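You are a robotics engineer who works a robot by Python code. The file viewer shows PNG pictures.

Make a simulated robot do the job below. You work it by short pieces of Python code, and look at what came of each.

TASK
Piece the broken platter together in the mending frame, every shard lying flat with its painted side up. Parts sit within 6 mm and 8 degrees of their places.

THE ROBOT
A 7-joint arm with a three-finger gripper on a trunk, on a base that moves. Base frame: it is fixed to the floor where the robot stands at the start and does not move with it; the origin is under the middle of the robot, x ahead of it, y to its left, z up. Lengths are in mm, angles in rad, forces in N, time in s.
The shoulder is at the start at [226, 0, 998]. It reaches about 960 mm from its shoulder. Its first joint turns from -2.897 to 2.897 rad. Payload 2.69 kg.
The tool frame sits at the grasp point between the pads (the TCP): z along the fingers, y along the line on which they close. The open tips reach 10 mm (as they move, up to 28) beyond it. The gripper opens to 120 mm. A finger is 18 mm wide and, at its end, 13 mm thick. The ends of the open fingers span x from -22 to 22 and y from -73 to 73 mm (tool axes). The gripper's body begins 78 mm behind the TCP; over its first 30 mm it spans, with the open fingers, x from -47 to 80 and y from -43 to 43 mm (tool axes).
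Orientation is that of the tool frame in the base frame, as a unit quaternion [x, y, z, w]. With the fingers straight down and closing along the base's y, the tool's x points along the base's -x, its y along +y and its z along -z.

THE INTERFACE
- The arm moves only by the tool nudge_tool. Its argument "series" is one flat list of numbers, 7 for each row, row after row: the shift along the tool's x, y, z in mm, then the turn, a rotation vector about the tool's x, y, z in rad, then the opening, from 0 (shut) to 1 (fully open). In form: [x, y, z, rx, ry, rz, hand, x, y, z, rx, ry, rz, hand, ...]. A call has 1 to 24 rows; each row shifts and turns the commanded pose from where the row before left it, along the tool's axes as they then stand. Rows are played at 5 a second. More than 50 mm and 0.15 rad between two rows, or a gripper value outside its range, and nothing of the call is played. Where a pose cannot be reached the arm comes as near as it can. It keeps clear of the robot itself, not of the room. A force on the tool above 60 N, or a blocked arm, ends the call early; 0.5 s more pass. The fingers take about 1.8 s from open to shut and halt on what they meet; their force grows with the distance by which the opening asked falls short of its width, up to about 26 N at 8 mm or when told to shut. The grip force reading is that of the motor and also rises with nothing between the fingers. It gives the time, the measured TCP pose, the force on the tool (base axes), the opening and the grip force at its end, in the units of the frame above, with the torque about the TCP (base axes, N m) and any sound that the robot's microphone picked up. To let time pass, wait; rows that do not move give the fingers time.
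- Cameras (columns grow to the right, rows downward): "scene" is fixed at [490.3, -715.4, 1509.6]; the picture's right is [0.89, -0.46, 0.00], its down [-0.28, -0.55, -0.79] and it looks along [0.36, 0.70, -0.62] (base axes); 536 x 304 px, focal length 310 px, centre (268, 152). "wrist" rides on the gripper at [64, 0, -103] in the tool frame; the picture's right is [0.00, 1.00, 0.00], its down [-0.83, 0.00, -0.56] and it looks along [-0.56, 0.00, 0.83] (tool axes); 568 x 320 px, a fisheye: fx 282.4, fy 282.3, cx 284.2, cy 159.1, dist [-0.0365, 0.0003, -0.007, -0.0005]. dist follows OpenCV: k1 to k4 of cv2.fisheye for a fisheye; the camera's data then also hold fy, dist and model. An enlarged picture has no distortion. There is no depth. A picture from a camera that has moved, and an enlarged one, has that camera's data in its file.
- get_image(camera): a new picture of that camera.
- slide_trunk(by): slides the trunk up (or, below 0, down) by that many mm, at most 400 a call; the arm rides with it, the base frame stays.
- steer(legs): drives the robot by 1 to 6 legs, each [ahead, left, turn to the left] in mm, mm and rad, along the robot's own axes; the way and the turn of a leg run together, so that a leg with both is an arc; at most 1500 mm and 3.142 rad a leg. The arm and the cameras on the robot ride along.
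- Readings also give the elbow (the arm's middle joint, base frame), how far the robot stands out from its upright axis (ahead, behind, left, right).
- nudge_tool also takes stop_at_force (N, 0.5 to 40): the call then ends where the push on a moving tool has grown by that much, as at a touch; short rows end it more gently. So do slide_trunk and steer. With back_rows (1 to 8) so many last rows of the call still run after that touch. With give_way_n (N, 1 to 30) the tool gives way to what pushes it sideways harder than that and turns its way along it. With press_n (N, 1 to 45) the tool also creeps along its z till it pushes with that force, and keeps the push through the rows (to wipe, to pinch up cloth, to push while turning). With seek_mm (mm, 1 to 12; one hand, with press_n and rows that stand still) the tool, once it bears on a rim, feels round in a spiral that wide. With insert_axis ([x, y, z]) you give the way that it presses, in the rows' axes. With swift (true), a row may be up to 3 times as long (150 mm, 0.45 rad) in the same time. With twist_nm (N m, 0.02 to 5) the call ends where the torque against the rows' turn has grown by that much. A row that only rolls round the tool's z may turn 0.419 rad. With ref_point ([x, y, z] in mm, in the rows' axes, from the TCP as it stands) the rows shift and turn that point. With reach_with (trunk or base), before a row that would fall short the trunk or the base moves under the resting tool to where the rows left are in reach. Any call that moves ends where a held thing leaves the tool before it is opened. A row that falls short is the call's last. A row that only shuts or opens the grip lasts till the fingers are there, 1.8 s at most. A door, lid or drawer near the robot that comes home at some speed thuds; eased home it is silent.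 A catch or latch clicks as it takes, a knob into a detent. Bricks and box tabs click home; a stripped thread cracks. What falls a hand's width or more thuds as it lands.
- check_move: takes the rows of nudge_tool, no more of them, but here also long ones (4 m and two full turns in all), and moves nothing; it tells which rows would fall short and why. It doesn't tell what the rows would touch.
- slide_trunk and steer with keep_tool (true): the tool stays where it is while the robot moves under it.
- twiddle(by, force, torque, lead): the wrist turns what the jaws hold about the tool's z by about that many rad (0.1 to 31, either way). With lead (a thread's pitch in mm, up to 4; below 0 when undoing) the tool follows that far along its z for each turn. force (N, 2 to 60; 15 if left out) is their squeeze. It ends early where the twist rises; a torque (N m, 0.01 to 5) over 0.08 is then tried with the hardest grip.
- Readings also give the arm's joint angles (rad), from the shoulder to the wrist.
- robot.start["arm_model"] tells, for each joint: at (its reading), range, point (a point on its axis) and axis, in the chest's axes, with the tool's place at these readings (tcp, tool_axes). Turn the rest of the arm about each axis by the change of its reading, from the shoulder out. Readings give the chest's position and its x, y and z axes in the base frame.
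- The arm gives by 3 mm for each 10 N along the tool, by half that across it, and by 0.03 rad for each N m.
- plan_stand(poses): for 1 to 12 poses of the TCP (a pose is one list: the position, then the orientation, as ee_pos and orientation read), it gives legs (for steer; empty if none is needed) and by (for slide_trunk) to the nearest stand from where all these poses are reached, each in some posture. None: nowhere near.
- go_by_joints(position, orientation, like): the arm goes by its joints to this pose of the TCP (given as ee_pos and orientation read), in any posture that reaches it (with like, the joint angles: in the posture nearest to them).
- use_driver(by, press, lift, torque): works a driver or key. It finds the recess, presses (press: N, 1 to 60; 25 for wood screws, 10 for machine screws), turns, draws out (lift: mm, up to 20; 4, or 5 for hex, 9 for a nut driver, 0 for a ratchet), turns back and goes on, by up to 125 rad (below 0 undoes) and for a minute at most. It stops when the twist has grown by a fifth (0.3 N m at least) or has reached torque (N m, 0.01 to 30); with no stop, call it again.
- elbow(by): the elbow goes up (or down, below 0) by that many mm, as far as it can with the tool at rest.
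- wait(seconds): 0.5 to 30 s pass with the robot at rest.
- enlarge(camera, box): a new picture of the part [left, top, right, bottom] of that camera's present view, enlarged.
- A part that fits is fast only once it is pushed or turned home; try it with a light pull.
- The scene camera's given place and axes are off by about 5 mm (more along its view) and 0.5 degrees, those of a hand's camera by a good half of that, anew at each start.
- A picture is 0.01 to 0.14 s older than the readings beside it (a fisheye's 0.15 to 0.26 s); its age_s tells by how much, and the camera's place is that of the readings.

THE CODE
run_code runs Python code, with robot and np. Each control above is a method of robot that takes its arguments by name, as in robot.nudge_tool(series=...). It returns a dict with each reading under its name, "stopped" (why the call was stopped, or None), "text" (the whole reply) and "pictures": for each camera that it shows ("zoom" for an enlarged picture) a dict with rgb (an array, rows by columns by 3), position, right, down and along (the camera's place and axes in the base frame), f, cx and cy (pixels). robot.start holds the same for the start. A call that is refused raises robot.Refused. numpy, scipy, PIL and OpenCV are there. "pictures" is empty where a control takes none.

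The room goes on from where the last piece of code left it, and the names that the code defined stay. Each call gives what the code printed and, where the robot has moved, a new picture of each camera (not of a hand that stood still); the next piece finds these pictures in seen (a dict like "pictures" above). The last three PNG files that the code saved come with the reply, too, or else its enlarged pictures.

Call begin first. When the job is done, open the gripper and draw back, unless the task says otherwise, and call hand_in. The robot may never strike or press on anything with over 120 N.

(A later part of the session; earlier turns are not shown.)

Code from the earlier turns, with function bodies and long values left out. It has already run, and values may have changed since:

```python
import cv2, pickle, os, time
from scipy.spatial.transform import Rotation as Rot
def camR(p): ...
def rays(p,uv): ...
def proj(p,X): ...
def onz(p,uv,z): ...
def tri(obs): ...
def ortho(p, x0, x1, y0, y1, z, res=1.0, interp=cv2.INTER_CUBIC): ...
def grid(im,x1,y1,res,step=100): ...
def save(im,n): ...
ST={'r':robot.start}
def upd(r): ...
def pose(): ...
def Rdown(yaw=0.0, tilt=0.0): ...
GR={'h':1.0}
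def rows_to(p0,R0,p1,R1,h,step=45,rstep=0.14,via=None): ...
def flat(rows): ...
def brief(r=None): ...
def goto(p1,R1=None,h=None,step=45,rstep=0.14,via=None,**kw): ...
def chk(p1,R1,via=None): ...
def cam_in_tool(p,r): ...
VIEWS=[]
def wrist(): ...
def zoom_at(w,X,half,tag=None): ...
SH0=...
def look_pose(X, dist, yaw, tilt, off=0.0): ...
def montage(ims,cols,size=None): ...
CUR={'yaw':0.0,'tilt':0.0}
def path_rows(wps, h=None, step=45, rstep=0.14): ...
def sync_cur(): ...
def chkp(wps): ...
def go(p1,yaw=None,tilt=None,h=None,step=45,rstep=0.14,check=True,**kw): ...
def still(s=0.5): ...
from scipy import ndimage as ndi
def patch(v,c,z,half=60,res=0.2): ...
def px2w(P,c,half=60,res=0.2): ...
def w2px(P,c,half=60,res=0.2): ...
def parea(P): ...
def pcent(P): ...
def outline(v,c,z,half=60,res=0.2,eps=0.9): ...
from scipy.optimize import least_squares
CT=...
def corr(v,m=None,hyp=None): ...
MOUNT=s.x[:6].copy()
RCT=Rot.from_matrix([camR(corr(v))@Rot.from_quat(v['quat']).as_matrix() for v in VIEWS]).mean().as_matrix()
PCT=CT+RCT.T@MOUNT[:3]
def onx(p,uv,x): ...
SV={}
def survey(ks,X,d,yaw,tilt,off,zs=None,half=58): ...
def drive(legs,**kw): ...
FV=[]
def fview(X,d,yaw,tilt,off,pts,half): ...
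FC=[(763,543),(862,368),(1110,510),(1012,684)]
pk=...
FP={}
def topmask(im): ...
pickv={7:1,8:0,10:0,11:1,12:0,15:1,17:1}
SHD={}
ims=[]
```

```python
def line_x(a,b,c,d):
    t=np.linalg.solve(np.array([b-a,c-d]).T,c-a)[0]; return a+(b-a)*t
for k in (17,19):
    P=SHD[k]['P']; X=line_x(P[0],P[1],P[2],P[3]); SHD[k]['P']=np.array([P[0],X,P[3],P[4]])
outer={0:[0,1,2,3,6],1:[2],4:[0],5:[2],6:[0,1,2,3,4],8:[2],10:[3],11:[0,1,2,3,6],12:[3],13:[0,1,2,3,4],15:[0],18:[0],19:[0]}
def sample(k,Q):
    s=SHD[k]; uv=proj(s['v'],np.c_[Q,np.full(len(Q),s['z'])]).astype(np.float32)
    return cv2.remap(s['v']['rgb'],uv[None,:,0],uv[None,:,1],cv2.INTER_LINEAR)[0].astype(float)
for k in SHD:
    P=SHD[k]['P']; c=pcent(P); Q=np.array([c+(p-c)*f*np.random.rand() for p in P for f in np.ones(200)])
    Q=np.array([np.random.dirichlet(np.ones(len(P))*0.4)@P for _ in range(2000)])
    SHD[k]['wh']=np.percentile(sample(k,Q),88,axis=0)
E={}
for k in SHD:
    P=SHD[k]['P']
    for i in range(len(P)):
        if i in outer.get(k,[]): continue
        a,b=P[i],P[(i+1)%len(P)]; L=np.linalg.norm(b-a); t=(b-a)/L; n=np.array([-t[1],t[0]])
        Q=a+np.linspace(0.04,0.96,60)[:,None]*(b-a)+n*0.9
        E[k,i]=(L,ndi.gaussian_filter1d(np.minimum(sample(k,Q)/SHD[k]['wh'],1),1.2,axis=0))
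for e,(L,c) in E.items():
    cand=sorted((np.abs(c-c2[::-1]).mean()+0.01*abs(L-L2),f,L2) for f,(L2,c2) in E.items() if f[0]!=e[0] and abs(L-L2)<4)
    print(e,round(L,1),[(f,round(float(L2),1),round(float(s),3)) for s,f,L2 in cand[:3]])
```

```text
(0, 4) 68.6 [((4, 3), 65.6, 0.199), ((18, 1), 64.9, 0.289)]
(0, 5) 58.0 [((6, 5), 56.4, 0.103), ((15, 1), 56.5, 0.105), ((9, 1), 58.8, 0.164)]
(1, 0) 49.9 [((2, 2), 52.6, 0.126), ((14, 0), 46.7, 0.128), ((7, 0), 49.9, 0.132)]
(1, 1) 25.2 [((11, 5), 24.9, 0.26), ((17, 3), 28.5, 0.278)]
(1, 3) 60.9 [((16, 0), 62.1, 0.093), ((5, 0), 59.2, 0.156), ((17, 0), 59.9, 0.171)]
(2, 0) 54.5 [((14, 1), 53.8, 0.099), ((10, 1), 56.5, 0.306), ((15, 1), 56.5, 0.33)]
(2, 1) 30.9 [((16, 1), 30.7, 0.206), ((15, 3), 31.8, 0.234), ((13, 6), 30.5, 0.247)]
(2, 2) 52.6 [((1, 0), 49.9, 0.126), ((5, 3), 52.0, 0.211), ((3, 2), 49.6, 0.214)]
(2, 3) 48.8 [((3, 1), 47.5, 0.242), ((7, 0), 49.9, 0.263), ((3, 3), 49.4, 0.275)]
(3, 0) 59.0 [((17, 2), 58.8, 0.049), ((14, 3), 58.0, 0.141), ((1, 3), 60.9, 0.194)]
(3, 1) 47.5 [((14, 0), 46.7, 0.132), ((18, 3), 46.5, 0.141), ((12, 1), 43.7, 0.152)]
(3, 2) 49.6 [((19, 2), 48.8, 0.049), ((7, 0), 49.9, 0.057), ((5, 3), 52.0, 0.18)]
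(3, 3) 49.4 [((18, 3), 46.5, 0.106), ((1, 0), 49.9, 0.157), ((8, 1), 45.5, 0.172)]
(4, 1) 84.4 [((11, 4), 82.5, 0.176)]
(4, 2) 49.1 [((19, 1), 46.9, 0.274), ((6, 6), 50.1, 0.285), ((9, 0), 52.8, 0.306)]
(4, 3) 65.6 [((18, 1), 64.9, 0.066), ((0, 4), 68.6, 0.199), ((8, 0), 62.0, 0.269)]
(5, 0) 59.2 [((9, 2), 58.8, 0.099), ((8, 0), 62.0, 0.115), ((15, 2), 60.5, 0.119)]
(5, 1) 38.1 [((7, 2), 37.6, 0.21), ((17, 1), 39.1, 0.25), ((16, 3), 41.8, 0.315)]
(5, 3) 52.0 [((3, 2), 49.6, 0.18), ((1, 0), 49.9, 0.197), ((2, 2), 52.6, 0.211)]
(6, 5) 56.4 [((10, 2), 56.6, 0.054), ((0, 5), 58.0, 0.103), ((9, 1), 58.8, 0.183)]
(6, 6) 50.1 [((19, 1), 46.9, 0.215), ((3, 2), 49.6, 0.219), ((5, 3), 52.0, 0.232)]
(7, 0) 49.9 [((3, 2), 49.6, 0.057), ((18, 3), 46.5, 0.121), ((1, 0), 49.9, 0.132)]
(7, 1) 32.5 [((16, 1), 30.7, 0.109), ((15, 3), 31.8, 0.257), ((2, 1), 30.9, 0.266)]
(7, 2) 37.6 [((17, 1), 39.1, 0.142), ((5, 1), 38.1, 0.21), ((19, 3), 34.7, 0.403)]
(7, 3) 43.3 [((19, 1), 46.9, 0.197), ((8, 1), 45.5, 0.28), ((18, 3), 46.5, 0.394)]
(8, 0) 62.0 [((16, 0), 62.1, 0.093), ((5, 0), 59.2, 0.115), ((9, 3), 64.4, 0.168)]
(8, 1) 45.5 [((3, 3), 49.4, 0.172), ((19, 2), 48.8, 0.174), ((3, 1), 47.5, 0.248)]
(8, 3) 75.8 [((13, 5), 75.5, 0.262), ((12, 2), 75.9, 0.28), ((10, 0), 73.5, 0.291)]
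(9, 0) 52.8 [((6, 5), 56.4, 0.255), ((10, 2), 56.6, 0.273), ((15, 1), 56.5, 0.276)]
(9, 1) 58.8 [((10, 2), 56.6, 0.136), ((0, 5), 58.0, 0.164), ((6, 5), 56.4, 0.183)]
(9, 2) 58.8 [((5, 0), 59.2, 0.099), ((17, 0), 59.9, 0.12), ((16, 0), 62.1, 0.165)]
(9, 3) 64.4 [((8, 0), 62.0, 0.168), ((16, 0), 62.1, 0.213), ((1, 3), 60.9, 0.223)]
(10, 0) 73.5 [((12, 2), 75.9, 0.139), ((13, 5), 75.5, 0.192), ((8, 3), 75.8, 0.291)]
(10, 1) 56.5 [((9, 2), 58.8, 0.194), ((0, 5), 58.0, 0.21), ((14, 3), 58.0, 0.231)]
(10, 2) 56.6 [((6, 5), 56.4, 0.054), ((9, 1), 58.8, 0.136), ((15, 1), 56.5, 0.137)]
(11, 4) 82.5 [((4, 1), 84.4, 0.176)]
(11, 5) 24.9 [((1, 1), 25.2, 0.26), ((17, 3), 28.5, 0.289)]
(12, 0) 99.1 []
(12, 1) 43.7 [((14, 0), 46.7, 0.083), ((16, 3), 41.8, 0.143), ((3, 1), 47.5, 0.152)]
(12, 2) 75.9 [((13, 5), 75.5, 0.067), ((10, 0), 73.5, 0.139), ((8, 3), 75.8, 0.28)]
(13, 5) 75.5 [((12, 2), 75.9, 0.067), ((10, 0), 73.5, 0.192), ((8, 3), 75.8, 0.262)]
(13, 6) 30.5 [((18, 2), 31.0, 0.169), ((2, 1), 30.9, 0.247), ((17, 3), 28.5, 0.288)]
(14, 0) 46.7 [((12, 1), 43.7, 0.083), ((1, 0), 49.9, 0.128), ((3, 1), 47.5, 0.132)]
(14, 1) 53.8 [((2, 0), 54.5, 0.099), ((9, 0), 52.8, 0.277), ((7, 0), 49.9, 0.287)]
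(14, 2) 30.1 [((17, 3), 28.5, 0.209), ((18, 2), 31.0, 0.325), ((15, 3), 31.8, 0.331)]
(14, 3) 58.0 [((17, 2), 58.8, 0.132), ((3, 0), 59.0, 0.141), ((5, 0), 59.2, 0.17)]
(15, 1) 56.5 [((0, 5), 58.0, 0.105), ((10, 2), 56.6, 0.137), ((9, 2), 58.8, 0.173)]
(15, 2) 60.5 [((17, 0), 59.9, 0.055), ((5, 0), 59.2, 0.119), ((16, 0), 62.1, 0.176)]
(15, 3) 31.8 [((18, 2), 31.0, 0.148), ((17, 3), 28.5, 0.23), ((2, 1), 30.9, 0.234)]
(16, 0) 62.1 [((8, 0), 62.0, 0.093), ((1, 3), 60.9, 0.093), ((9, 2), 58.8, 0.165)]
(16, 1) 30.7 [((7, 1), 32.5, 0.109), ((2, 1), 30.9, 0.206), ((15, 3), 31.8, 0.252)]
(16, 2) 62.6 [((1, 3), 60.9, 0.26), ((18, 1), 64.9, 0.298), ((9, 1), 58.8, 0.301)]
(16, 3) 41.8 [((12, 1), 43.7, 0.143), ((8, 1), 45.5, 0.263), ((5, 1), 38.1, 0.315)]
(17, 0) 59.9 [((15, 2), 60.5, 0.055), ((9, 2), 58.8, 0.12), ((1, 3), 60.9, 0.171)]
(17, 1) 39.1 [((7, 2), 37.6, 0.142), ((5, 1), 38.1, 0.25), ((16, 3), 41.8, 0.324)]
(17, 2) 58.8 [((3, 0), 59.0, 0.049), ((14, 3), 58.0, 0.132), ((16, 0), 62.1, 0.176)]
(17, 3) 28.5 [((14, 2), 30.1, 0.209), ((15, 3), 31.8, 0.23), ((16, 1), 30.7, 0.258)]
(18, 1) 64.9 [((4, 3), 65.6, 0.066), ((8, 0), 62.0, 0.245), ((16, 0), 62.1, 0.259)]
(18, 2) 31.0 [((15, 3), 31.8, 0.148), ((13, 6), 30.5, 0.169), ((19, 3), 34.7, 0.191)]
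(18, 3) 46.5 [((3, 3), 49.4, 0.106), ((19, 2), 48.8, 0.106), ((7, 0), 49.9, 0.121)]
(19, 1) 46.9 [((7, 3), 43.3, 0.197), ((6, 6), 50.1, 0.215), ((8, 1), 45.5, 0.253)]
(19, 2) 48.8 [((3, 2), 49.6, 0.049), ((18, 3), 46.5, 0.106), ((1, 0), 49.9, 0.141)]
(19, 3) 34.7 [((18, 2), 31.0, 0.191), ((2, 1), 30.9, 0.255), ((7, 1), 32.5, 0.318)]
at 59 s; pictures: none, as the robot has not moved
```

```python
def prof(k,i,frm_start,inset=0.8):
    P=SHD[k]['P']; a,b=P[i],P[(i+1)%len(P)]; L=np.linalg.norm(b-a); t=(b-a)/L; n=np.array([-t[1],t[0]])
    s=np.arange(1.5,L-1.5,0.5)
    Q=(a+s[:,None]*t if frm_start else b-s[:,None]*t)+n*inset
    return ndi.gaussian_filter1d(np.minimum(sample(k,Q)/SHD[k]['wh'],1),2,axis=0)
def iang(P,i):
    a=P[i-1]-P[i]; b=P[(i+1)%len(P)]-P[i]; return np.degrees(np.arccos(a@b/np.linalg.norm(a)/np.linalg.norm(b)))
ring={}
for k,o in outer.items():
    P=SHD[k]['P']; n=len(P)
    nxt=[i for i in range(n) if i not in o and (i-1)%n in o][0]   # edge leaving the rim
    prv=[i for i in range(n) if i not in o and (i+1)%n in o][0]   # edge arriving at the rim
    ring[k]=(nxt,iang(P,nxt),prv,iang(P,(prv+1)%n))
for k,(nx,a,_,_) in ring.items():
    c=prof(k,nx,True); out=[]
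    for l,(_,_,pv,b) in ring.items():
        if l==k: continue
        c2=prof(l,pv,False); m=min(len(c),len(c2))
        out.append((abs(a+b-180)*0.03+np.abs(c[:m]-c2[:m]).mean(),l,a+b-180,np.abs(c[:m]-c2[:m]).mean()))
    print(k,nx,round(a,1),[(l,ring[l][2],round(float(d),1),round(float(s),3)) for _,l,d,s in sorted(out)[:3]])
```

```text
0 4 76.1 [(6, 6, 0.7, 0.112), (1, 1, 0.4, 0.133), (5, 1, -1.9, 0.108)]
1 3 59.4 [(13, 6, -0.2, 0.069), (19, 3, -7.7, 0.113), (4, 3, -4.8, 0.228)]
4 1 72.1 [(11, 5, 0.7, 0.104), (8, 1, -0.3, 0.122), (15, 3, 0.3, 0.14)]
5 3 72.1 [(15, 3, 0.3, 0.081), (11, 5, 0.7, 0.086), (8, 1, -0.3, 0.14)]
6 5 80.0 [(10, 2, 0.0, 0.048), (5, 1, 2.0, 0.097), (1, 1, 4.3, 0.097)]
8 3 75.8 [(6, 6, 0.4, 0.062), (1, 1, 0.1, 0.132), (5, 1, -2.2, 0.074)]
10 0 71.4 [(11, 5, -0.0, 0.053), (15, 3, -0.4, 0.085), (8, 1, -1.0, 0.145)]
11 4 67.0 [(19, 3, -0.1, 0.061), (15, 3, -4.7, 0.116), (4, 3, 2.8, 0.215)]
12 0 75.9 [(18, 3, 0.0, 0.031), (1, 1, 0.3, 0.1), (11, 5, 4.5, 0.073)]
13 5 76.0 [(18, 3, 0.1, 0.058), (12, 2, -0.8, 0.059), (1, 1, 0.4, 0.074)]
15 1 68.4 [(0, 5, -0.0, 0.083), (11, 5, -3.0, 0.119), (19, 3, 1.2, 0.172)]
18 1 64.4 [(4, 3, 0.1, 0.069), (19, 3, -2.8, 0.057), (13, 6, 4.7, 0.109)]
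19 1 78.3 [(5, 1, 0.3, 0.179), (1, 1, 2.6, 0.115), (10, 2, -1.7, 0.145)]
at 59 s; pictures: none, as the robot has not moved
```

```python
def R2(a): return np.array([[np.cos(a),-np.sin(a)],[np.sin(a),np.cos(a)]])
for k in SHD: SHD[k]['c']=pcent(SHD[k]['P']); SHD[k]['L']=SHD[k]['P']-SHD[k]['c']
def tp(k,T): return SHD[k]['L']@R2(T[2]).T+T[:2]
PW,PH=280.,196.
LAY={}
def put(k,i,start,ang):
    P=SHD[k]['L']; d=P[(i+1)%len(P)]-P[i]; a=ang-np.arctan2(d[1],d[0]); t=np.array(start)-R2(a)@P[i]
    LAY[k]=np.r_[t,a]; return np.array(start)+R2(a)@d
# (piece, rim edge) counter-clockwise
sides=[((-PW/2+14,-PH/2),0,[(13,4),(12,3),(18,0),(4,0),(8,2),(6,0)]),((PW/2,-PH/2+58.5+.5),np.pi/2,[(10,3)]),((PW/2-14,PH/2),np.pi,[(11,3),(19,0),(5,2),(15,0),(0,6)]),((-PW/2,PH/2-70.7-.5),-np.pi/2,[(1,2)])]
for st,ang,L in sides:
    p=np.array(st)
    for k,i in L: p=put(k,i,p,ang)+0.5*np.array([np.cos(ang),np.sin(ang)])
def render(LAY,res=0.25,W=300,H=215,lab=True):
    im=np.full((int(H/res),int(W/res),3),60,np.uint8)
    xs=(np.arange(im.shape[1])*res-W/2); ys=H/2-np.arange(im.shape[0])*res
    X,Y=np.meshgrid(xs,ys)
    for k,T in LAY.items():
        s=SHD[k]; Q=(np.stack([X,Y],-1)-T[:2])@R2(T[2])+s['c']
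        P=tp(k,T); pp=np.c_[(P[:,0]+W/2)/res,(H/2-P[:,1])/res]
        m=np.zeros(im.shape[:2],np.uint8); cv2.fillPoly(m,[np.round(pp).astype(np.int32)],1); m=m>0
        uv=proj(s['v'],np.c_[Q[m],np.full(m.sum(),s['z'])])
        col=np.stack([ndi.map_coordinates(s['v']['rgb'][...,c],[uv[:,1],uv[:,0]],order=1) for c in range(3)],1)
        im[m]=np.clip(col/s['wh']*240,0,255)
    if lab:
        for k,T in LAY.items(): cv2.putText(im,str(k),(int((T[0]+W/2)/res)-12,int((H/2-T[1])/res)+8),0,0.9,(200,0,200),2)
    return im
save(render(LAY),'a.png')
```

```text
at 59 s; pictures: a.png
```

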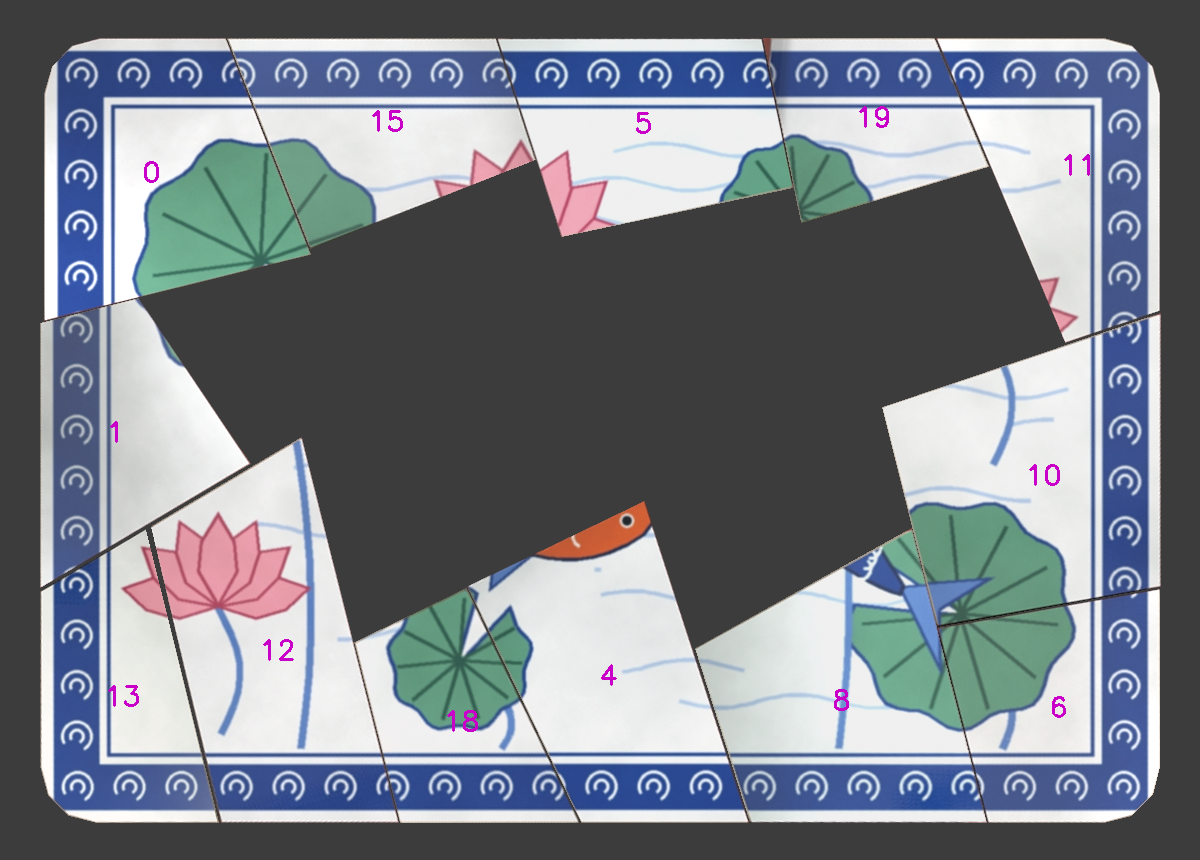

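```python
def attach(k,i,l,j):
    Q=tp(l,LAY[l]); a,b=Q[j],Q[(j+1)%len(Q)]; d=a-b; P=SHD[k]['L']; L=np.linalg.norm(P[(i+1)%len(P)]-P[i]); t=d/np.linalg.norm(d)
    put(k,i,(a+b)/2-t*L/2+0.3*np.array([-t[1],t[0]]),np.arctan2(d[1],d[0]))
attach(3,2,19,2); attach(17,0,15,2); attach(16,0,8,0); attach(9,2,5,0); attach(7,0,1,0)
Q=tp(12,LAY[12]); t=(Q[0]-Q[1]); t/=np.linalg.norm(t)
put(2,2,Q[1]+0.3*np.array([-t[1],t[0]]),np.arctan2(t[1],t[0])); attach(14,1,2,0)
save(render(LAY),'a.png')
```

```text
at 59 s; pictures: a.png
```

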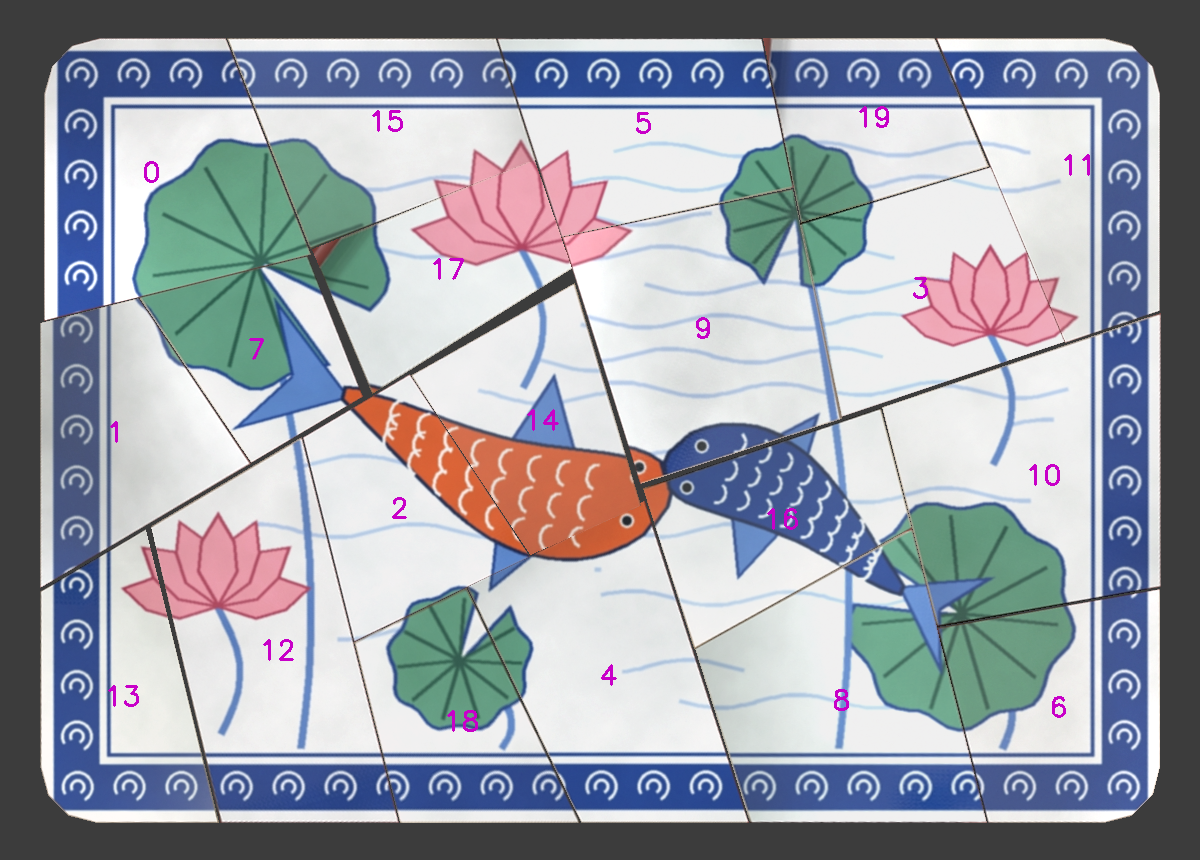

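```python
pickle.dump({'SHD':SHD,'LAY':LAY,'FP':FP,'MOUNT':MOUNT,'CT':CT},open('state.pkl','wb'))
go([880,500,950],1.57,0); still()
CMD={'p':None,'R':None}
def meas():
    r=ST['r']; p,R=pose(); w=r['pictures'].get('wrist') if r.get('pictures') else None
    if w is None: w=wrist()
    Rc=camR(w)
    return 0.5*(p+w['position']-R@CT),R
CMD['p'],CMD['R']=meas()
def raw(p1,yaw,h=None,step=45,**kw):
    R1=Rdown(yaw,0); h=GR['h'] if h is None else h; GR['h']=h
    rows=rows_to(CMD['p'],CMD['R'],np.array(p1,float),R1,h,step)
    r=upd(robot.nudge_tool(series=flat(rows+[[0]*6+[h]]*2),**kw)); CMD['p']=np.array(p1,float); CMD['R']=R1; CUR['yaw']=yaw; CUR['tilt']=0
    return r
for p1,yaw in [([880,500,900],1.57),([880,500,860],1.57),([882,500,860],1.57),([880,500,860],1.57),([820,500,860],1.57),([950,560,860],1.57),([950,560,860],0.5),([950,400,860],2.5),([800,400,900],3.5),([880,500,860],1.57),([880,500,861],1.57),([880,500,860],1.57)]:
    r=raw(p1,yaw); p,R=meas(); print(list(r['pictures']),pose()[0]-p1,p-p1,Rot.from_matrix(R@CMD['R'].T).as_rotvec()*1000,r['force'])
r=raw([880,500,860],1.57,h=0.4); still(1.5); brief()
w=wrist(); a=robot.enlarge(camera='wrist',box=[190,60,380,250])['pictures']['zoom']; save(a['rgb'],'a.png')
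```

```text
[] [ 1.9  0.3 -0.6] [ 2.087  0.522 -0.001] [7.068 1.411 2.21 ] [-0.7, 0.9, 0.7]
[] [ 1.  -0.1  0.8] [1.237 0.072 0.799] [7.068 1.411 2.21 ] [-0.4, 0.4, 1.1]
[] [ 1.4  0.2 -0.4] [ 0.964 -0.051  0.003] [ 5.658 -0.002  3.625] [0.2, 0.0, 0.0]
[] [1.3 1.  0.3] [ 1.114  1.249 -0.147] [ 5.658 -0.002  3.625] [-0.7, -0.3, 0.3]
[] [ 0.6 -0.7  0.8] [0.31  0.099 0.553] [ 5.657 -2.831  3.625] [0.7, 0.6, -0.7]
[] [ 0.9 -1.2  0.1] [ 0.691 -0.424 -0.593] [4.244 1.413 3.625] [0.0, 0.0, -0.6]
[] [2.4 0.4 0.4] [1.857 0.852 0.361] [ 2.927 -3.381 -0.826] [0.0, -0.4, 0.2]
[] [ 0.2  0.  -0.3] [0.059 0.463 0.222] [4.428 0.637 2.521] [0.3, -0.6, -0.1]
[] [ 0.2 -0.9 -0.3] [ 0.011 -0.673  0.021] [ 4.65  -3.224 -2.458] [0.2, 0.7, 0.2]
[] [ 1.1 -1.3 -1.6] [ 1.415 -0.769 -1.235] [ 1.415  1.414 -4.861] [-0.5, 0.0, -0.3]
[] [ 3.3  0.2 -0.6] [ 2.255  0.354 -0.289] [ 2.828  2.826 -0.617] [-0.2, 0.2, -0.6]
[] [ 1.8 -0.9 -0.7] [ 1.505 -0.346 -0.139] [ 2.828  2.826 -0.617] [-0.2, 0.1, -0.4]
pos [881.8, 499.0, 859.2] F [-0.5, 0.5, 0.2] w 47.6 gf 0.1 q [-1.23, 1.669, 1.407, 1.754, 1.445, 1.716, 1.031] base [176.6, 324.4, 0.003] stopped None
at 84 s; pictures: scene, wrist, a.png
```

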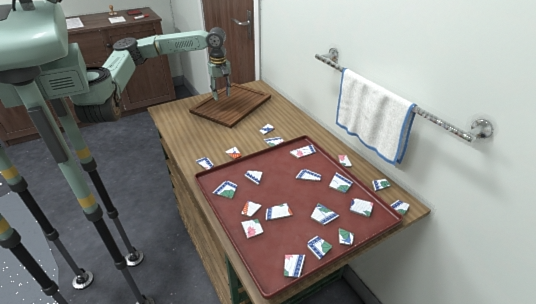

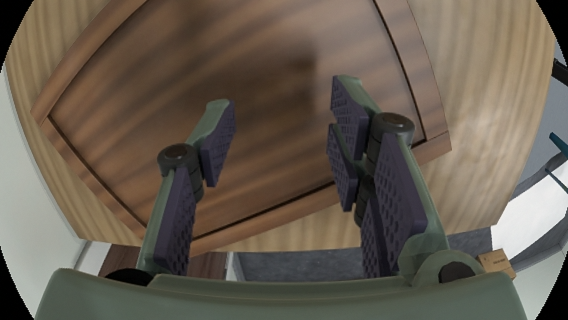

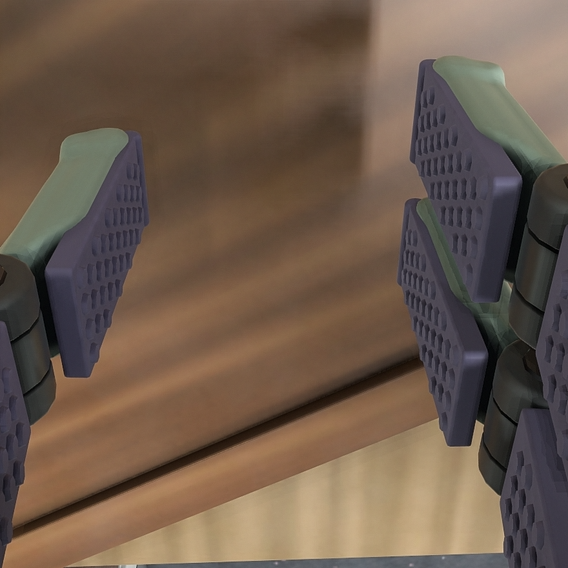

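```python
CMD['n']=1; CMD['p'],CMD['R']=pose()
def filt(reset=False,g=None):
    p,R=pose()
    if reset or np.linalg.norm(p-CMD['p'])>5 or np.linalg.norm(Rot.from_matrix(R@CMD['R'].T).as_rotvec())>0.025:
        if not reset: print('filter reset',p-CMD['p'],Rot.from_matrix(R@CMD['R'].T).as_rotvec())
        CMD['p'],CMD['R'],CMD['n']=p,R,1; sync_cur(); return
    CMD['n']=min(CMD['n']+1,10); g=1/CMD['n'] if g is None else g
    CMD['p']=CMD['p']+g*(p-CMD['p']); CMD['R']=Rot.from_rotvec(g*Rot.from_matrix(R@CMD['R'].T).as_rotvec()).as_matrix()@CMD['R']
def path_rows(wps,h=None,step=45,rstep=0.14):
    p,R=CMD['p'].copy(),CMD['R'].copy(); y0,t0=CUR['yaw'],CUR['tilt']; rows=[]; st=[]
    h=GR['h'] if h is None else h
    for (p1,y1,t1) in wps:
        p1=np.array(p1,float); ps=p.copy()
        n=int(max(1,np.ceil(np.linalg.norm(p1-ps)/step),np.ceil((np.hypot(y1-y0,t1-t0))/rstep)))
        for i in range(1,n+1):
            f=i/n; pn=ps+(p1-ps)*f; yn=y0+(y1-y0)*f; tn=t0+(t1-t0)*f; Rn=Rdown(yn,tn)
            rows.append(list(R.T@(pn-p))+list(Rot.from_matrix(R.T@Rn).as_rotvec())+[h]); p,R=pn,Rn; st.append((pn,Rn,yn,tn))
        y0,t0=y1,t1
    return rows,st
def chkp(wps):
    rows,_=path_rows(wps,step=150,rstep=0.4)
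    return robot.check_move(series=flat(rows[:24]))['text']
def go(p1,yaw=None,tilt=None,h=None,step=45,rstep=0.135,check=True,hold=2,upf=True,**kw):
    yaw=CUR['yaw'] if yaw is None else yaw; tilt=CUR['tilt'] if tilt is None else tilt
    if check:
        t=chkp([(p1,yaw,tilt)])
        if not t.startswith('every row'): raise RuntimeError('unreachable: '+t)
    if h is not None: GR['h']=float(np.clip(h,0,1))
    rows,st=path_rows([(p1,yaw,tilt)],None,step,rstep)
    rows+=[[0]*6+[GR['h']]]*hold; st+=[st[-1]]*hold
    for i in range(0,len(rows),24):
        r=upd(robot.nudge_tool(series=flat(rows[i:i+24]),**kw))
        CMD['p'],CMD['R'],CUR['yaw'],CUR['tilt']=st[min(i+24,len(rows))-1]
        if r['stopped']:
            print('STOPPED',r['stopped']); filt(True); return r
    if upf: filt()
    return r
def rel(d,dyaw=0,**kw):
    # pure relative step, no filter update
    kw.setdefault('check',False); kw.setdefault('upf',False)
    R1=Rot.from_euler('z',dyaw).as_matrix()@CMD['R']; p1=CMD['p']+np.array(d,float)
    h=kw.pop('h',None)
    if h is not None: GR['h']=float(np.clip(h,0,1))
    rows=rows_to(CMD['p'],CMD['R'],p1,R1,GR['h'],kw.pop('step',45))+[[0]*6+[GR['h']]]*kw.pop('hold',2)
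    kw.pop('check'); upf=kw.pop('upf')
    r=upd(robot.nudge_tool(series=flat(rows),**kw)); CMD['p'],CMD['R']=p1,R1; CUR['yaw']+=dyaw
    if r['stopped']: print('STOPPED',r['stopped']); filt(True)
    elif upf: filt()
    return r
def drive(legs,**kw):
    r=upd(robot.steer(legs=legs,**kw)); filt(True)
    if r['stopped']: print('STOPPED',r['stopped'])
    return r
def grip(w,hold=3):
    return rel([0,0,0],h=w/120,hold=hold)
def settle(n=4):
    # little moves to average the reading noise
    for i in range(n): rel([0,0,1 if i%2==0 else -1],upf=True)
def probe(maxd=10,st=0.7,thr=1.5,verbose=False):
    f0=np.array(still(0.6)['force']); log=[]
    for i in range(int(maxd/st)):
        r=rel([0,0,-st],hold=4); f=np.array(r['force'])-f0; log.append((round(CMD['p'][2],2),round(f[2],1)))
        if abs(f[2])>thr: break
    if verbose: print(log)
    return log
go([900,520,830],1.57,0); settle(6); go([900,520,806]); 
probe(16,0.7,3,True); brief(); print(ST['r']['text'])
rel([0,0,8])
```

```text
[(np.float64(805.32), np.float64(2.3)), (np.float64(804.62), np.float64(2.1)), (np.float64(803.92), np.float64(4.7))]
pos [899.7, 519.9, 806.1] F [0.8, -0.1, 4.9] w 47.6 gf 0.1 q [-1.218, 1.602, 1.494, 1.686, 1.532, 1.646, 1.101] base [176.6, 324.4, 0.003] stopped None
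t: 93.6
ee_pos: [899.7, 519.9, 806.1]
orientation: [-0.706, 0.708, 0.0, 0.0]
force: [0.8, -0.1, 4.9]
mean force: [0.1, 0.36, 4.67]
ft_torque: [-0.01, 0.0, 0.0]
gripper_width: 47.6
grasp_force: 0.1
joint angles: [-1.218, 1.602, 1.494, 1.686, 1.532, 1.646, 1.101]
elbow: [563.8, 649.6, 1010.3]
joints allow a turn about the tool's z of: [1.745, -4.014]
trunk travel left (down, up): [-575.0, 38.0]
robot x, y, heading: [176.6, 324.4, 0.003]
stands out: [768.0, 306.0, 389.0, 306.0]
chest position: [306.3, 327.6, 999.0]
chest axes: [[1.0, -0.001, 0.0004], [0.001, 1.0, 0.0001], [-0.0004, -0.0001, 1.0]]
at 94 s; pictures: scene, wrist
```

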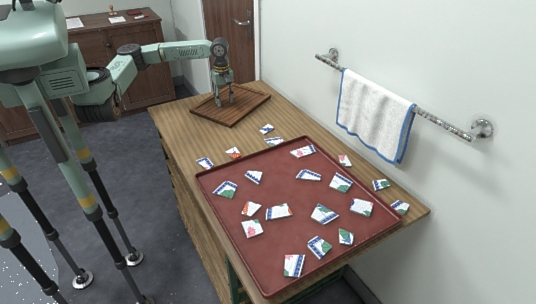

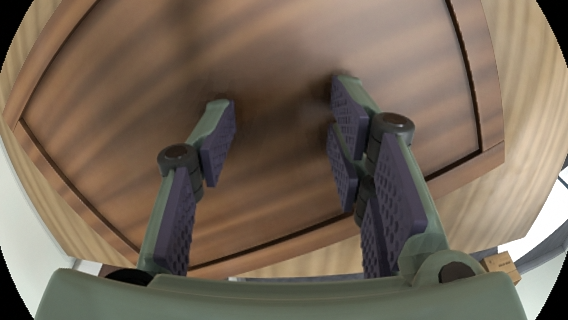

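```python
def mf(r=None):
    r=r or ST['r']; return np.array(r.get('mean force',r['force']),float)
def probe(maxd=10,st=0.7,thr=2.0,verbose=False):
    f0=mf(rel([0,0,0],hold=6)); log=[]
    for i in range(int(maxd/st)):
        r=rel([0,0,-st],hold=5); f=mf(r)-f0; log.append((round(float(CMD['p'][2]),2),round(float(f[2]),2)))
        if abs(f[2])>thr or r['stopped']: break
    if verbose: print(log[-6:])
    return log
TIP={}
zc=808
for wd in [0,20,35,48,60,75,90]:
    rel([0,0,815-CMD['p'][2]]); grip(wd,6); rel([0,0,zc+1.5-CMD['p'][2]])
    L=probe(16,0.6,3.5,True); zc=L[-1][0]+L[-1][1]*0.3; TIP[wd]=zc; print(wd,ST['r']['gripper_width'],zc,ST['r']['ee_pos'])
    if wd==48:
        w=wrist(); TV48=zoom_at(w,[900,520,775],50,('tip',48))
rel([0,0,15]); save(TV48['rgb'],'a.png')
```

```text
[(804.1, -0.12), (803.5, 0.01), (802.9, -0.08), (802.3, 1.96), (801.7, 2.72), (801.1, 4.79)]
0 0.0 802.537 [900.5, 520.9, 802.5]
[(803.44, 1.29), (802.84, 1.08), (802.24, 3.58)]
20 19.8 803.314 [900.2, 519.8, 804.3]
[(804.21, 1.03), (803.61, 3.39), (803.01, 3.29), (802.41, 5.21)]
35 34.8 803.973 [900.6, 519.8, 805.7]
[(804.87, 1.32), (804.27, 1.8), (803.67, 2.58), (803.07, 4.58)]
48 48.1 804.4440000000001 [901.5, 520.6, 805.1]
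[(805.34, -0.34), (804.74, 0.0), (804.14, 1.06), (803.54, 1.46), (802.94, 2.63), (802.34, 4.52)]
60 60.1 803.696 [899.2, 520.9, 803.5]
[(802.8, -0.12), (802.2, 0.2), (801.6, 1.51), (801.0, 1.79), (800.4, 2.66), (799.8, 4.5)]
75 75.2 801.15 [900.2, 520.2, 801.7]
[(799.65, -0.16), (799.05, -0.01), (798.45, 0.07), (797.85, 2.2), (797.25, 2.48), (796.65, 4.19)]
90 90.7 797.9069999999999 [900.0, 520.2, 797.4]
at 194 s; pictures: scene, wrist, a.png
```

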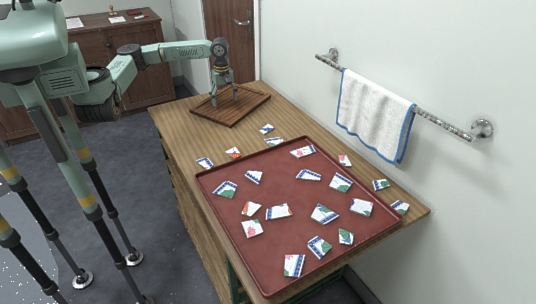

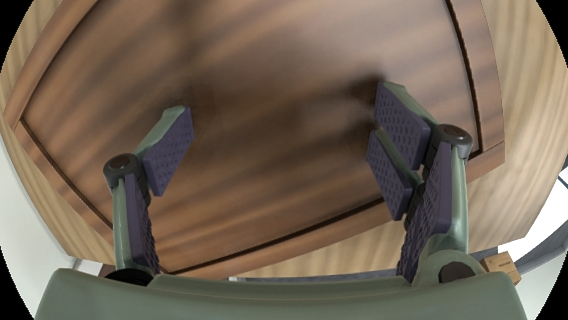

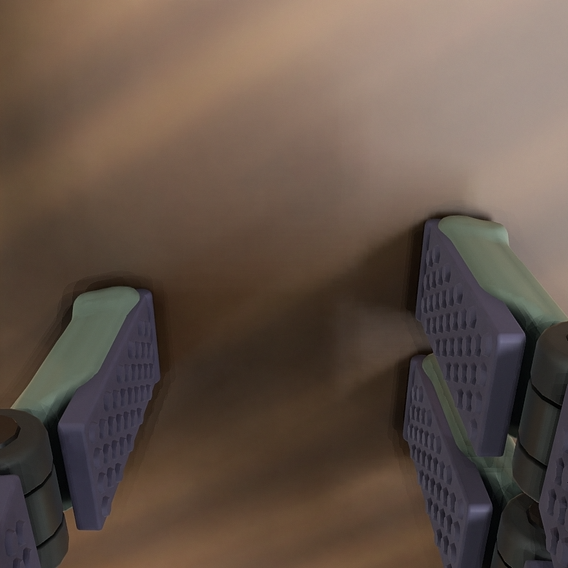

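```python
def toolcam(v,pos=None):
    o=dict(v); o['position']=PCT.copy() if pos is None else np.array(pos,float); o['right'],o['down'],o['along']=RCT; return o
uv=np.array([(153,291),(160,378),(425,220),(416,315),(410,358),(403,436)],float)
Xt=np.array([(9,-24,28),(-9,-24,28),(22,24,28),(4,24,28),(-4,24,28),(-22,24,28)],float)
s=least_squares(lambda x:(proj(toolcam(TV48,x),Xt)-uv).ravel(),PCT); print(PCT,s.x,s.fun.reshape(-1,2))
w=wrist()
FT={}
for wd in (48,90):
    grip(wd,6); print(ST['r']['gripper_width'])
    tz=28-(805.2-{48:805.2,90:798.4}[wd]); ims=[]
    for X in [(0,-wd/2,tz),(13,wd/2,tz),(-13,wd/2,tz)]:
        u=proj(toolcam(w),X); z=robot.enlarge(camera='wrist',box=[int(u[0]-35),int(u[1]-35),int(u[0]+35),int(u[1]+35)])['pictures']['zoom']
        im=z['rgb'].copy()
        for dx in (-9,9):
            for pos,col in((PCT,(255,255,0)),(s.x,(0,255,255))):
                q=proj(toolcam(z,pos),np.array(X)+[dx,0,0]); cv2.circle(im,tuple(np.round(q).astype(int)),3,col,1)
        ims.append(im); FT[wd,X[0]]=z
    save(np.hstack(ims),'a%d.png'%wd)
```

```text
[  59.929    0.533 -100.741] [  60.126    0.512 -101.191] [[-0.913 -0.042]
 [ 1.335  1.181]
 [-0.159 -0.953]
 [-1.056  1.95 ]
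 [ 0.988 -1.919]
 [-0.075 -0.159]]
48.3
90.5
at 198 s; pictures: scene, wrist, a48.png, a90.png
```

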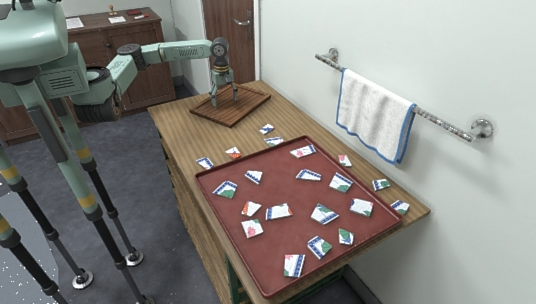

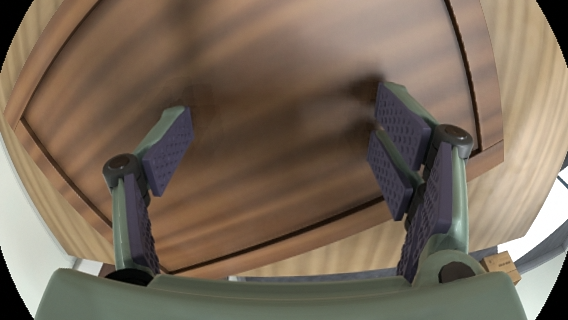

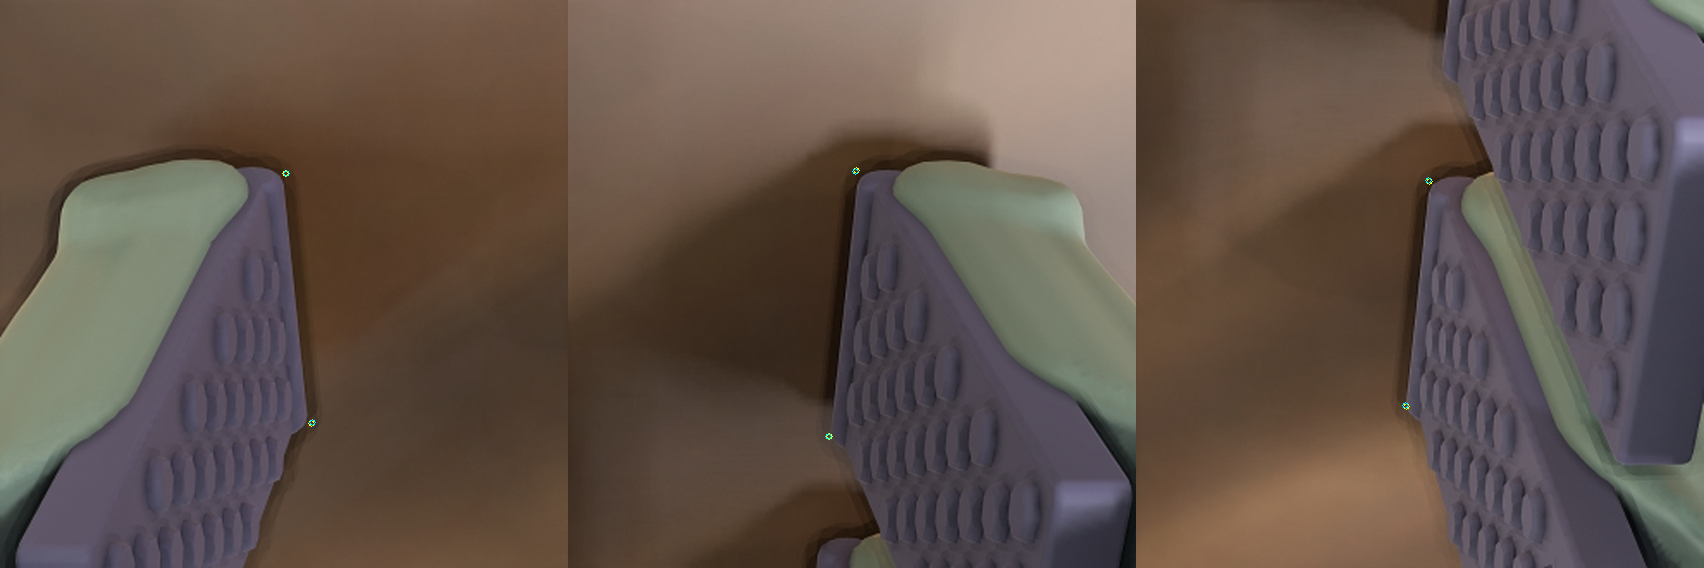

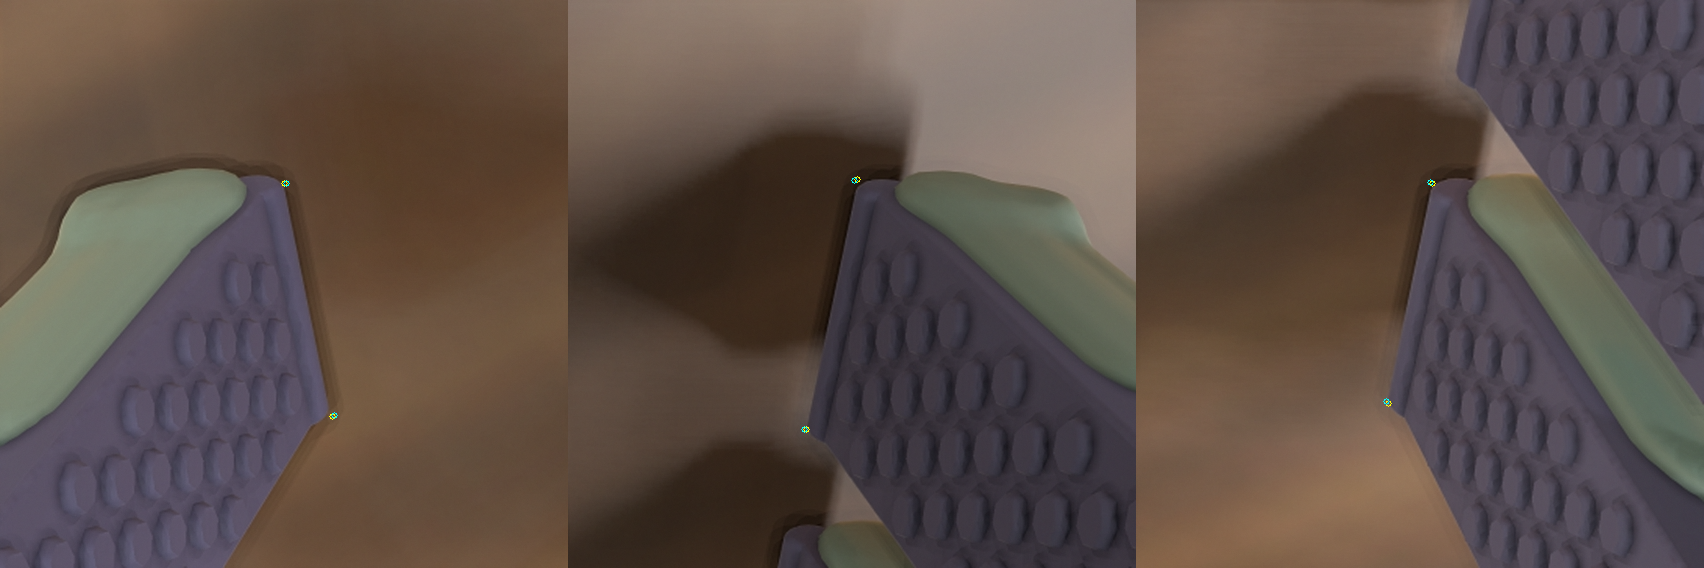

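```python
PCT=np.array([60.05,0.52,-101.0])
def tipd(w): return float(np.interp(w,[0,20,35,48,60,75,90,120],[25.6,26.7,27.6,28,27.4,25.0,21.2,10]))
def touch(z0,maxd=25,verbose=False):
    # coarse then fine; returns tip height of the first touch
    rel([0,0,z0+tipd(GR['h']*120)-CMD['p'][2]])
    L=probe(maxd,1.5,1.5); assert abs(L[-1][1])>1.5,L
    rel([0,0,3]); L=probe(6,0.4,2.0,verbose)
    z1=[z for z,f in L if f>0.6][0]+0.3
    rel([0,0,6]); return z1-tipd(GR['h']*120)
rel([0,0,30]); grip(0,8)
go([975,425,840],0.515,0); settle(4); print('rim',touch(790,verbose=True))
go([975,425,840]); go([880,280,840],0.515,0); settle(4); print('table',touch(775,verbose=True))
go([880,280,840]); go([900,30,840],0.515,0); settle(4); print('tray',touch(776,verbose=True))
go([900,30,860]); brief()
```

```text
[(810.3, 0.02), (809.9, -0.13), (809.5, -0.02), (809.1, 0.28), (808.7, 0.02), (808.3, 2.19)]
rim 782.9999999999999
[(786.7, 0.17), (786.3, 0.0), (785.9, -0.01), (785.5, 2.79)]
table 760.1999999999999
[(792.2, -0.07), (791.8, -0.06), (791.4, 0.11), (791.0, 0.06), (790.6, 0.0), (790.2, 2.38)]
tray 764.9
pos [899.7, 30.7, 859.5] F [-0.2, 0.0, 0.3] w 0.4 gf 19.7 q [-0.197, 1.689, 1.45, 1.461, 1.464, 1.7, 1.346] base [176.6, 324.4, 0.003] stopped None
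at 288 s; pictures: scene, wrist
```

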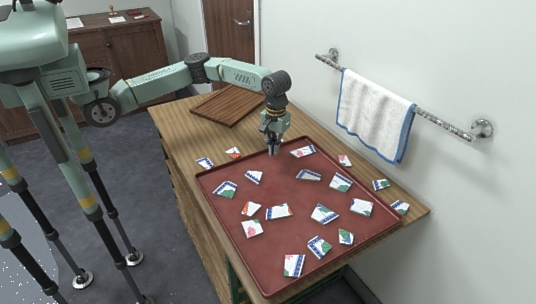

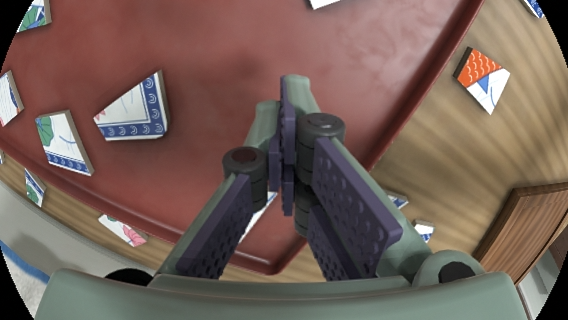

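```python
go([811,17,840],0.515,0); settle(4); print('shard top',touch(779,verbose=True))
go([811,17,860]); go([800,-60,860]); go([790,-80,830]); settle(2)
go([860,60,830]); settle(4); print('tray',touch(770,verbose=True))
go([860,60,880],h=1); brief()
```

```text
[(801.2, -0.42), (800.8, -0.35), (800.4, -0.13), (800.0, -0.19), (799.6, 0.13), (799.2, 2.34)]
shard top 773.9
[(792.2, 0.16), (791.8, 0.09), (791.4, -0.09), (791.0, 0.22), (790.6, -0.1), (790.2, 2.01)]
tray 764.9
pos [859.9, 60.2, 879.3] F [-0.4, 0.1, 0.5] w 81.8 gf 0.0 q [-0.309, 1.733, 1.408, 1.653, 1.396, 1.716, 1.262] base [176.6, 324.4, 0.003] stopped None
at 337 s; pictures: scene, wrist
```

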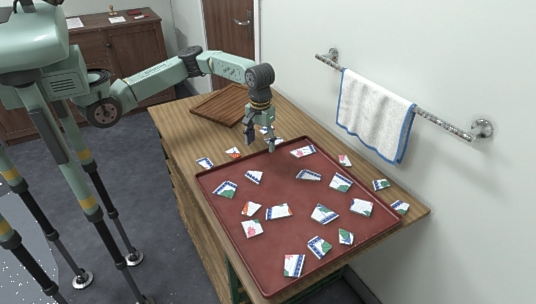

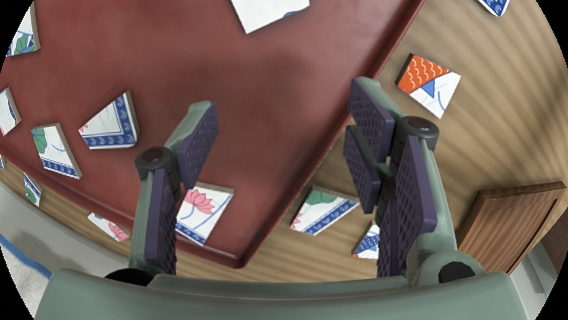

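```python
def cam(v):
    # corrected camera: axes from the picture, place from the picture, the reading and the filtered command
    o=dict(v); Rc=camR(v); U,_,Vt=np.linalg.svd(Rc); Rc=Rot.from_rotvec(MOUNT[3:6]).as_matrix()@U@Vt
    Rt=Rc.T@RCT
    tcp=0.5*(v['position']-Rt@CT+v['ee'])
    if 'cmd' in v: tcp=0.5*tcp+0.5*v['cmd']
    o['position']=tcp+Rt@PCT; o['right'],o['down'],o['along']=Rc; o['tcp']=tcp; o['Rt']=Rt
    return o
def wrist():
    w=dict(robot.get_image(camera='wrist')['pictures']['wrist'])
    w['ee']=np.array(ST['r']['ee_pos']); w['quat']=np.array(ST['r']['orientation']); w['cmd']=CMD['p'].copy()
    return w
def zoom_at(w,X,half,tag=None):
    X=np.array(X,float)
    P=np.array([X+[half*np.cos(a),half*np.sin(a),0] for a in np.linspace(0,2*np.pi,16,endpoint=False)])
    uv=proj(cam(w),P); l,t=uv.min(0); r_,b=uv.max(0)
    l=max(0,l);t=max(0,t);r_=min(568,r_);b=min(320,b)
    if r_-l<10 or b-t<10: return None
    z=dict(robot.enlarge(camera='wrist',box=[int(l),int(t),int(np.ceil(r_)),int(np.ceil(b))])['pictures']['zoom'])
    z['ee']=w['ee']; z['quat']=w['quat']; z['cmd']=w['cmd']; z['tag']=tag
    return cam(z)
FC=[(765.5,542.3),(862.5,372),(1106,509.5),(1009,680)]
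FV2={i:[] for i in range(4)}
go([850,400,880],0.515,0)
for i,yaw in [(1,0.515),(0,0.515),(0,2.09),(3,2.09),(3,3.66),(2,3.66),(2,2.09),(1,2.09)]:
    p,R=look_pose([*FC[i],783],190,yaw,0,0.35)
    try: go(p,yaw,0)
    except RuntimeError as e: print(i,yaw,e); continue
    settle(2); w=wrist(); FV2[i].append(zoom_at(w,[*FC[i],783],35))
ims=[patch(v,FC[i],783,25,0.125) for i in range(4) for v in FV2[i]]
print({i:len(FV2[i]) for i in FV2})
save(montage(ims,4),'a.png')
```

```text
filter reset [-1.757 -4.222  0.646] [-0.004  0.     0.062]
{0: 2, 1: 2, 2: 2, 3: 2}
at 368 s; pictures: scene, wrist, a.png
```

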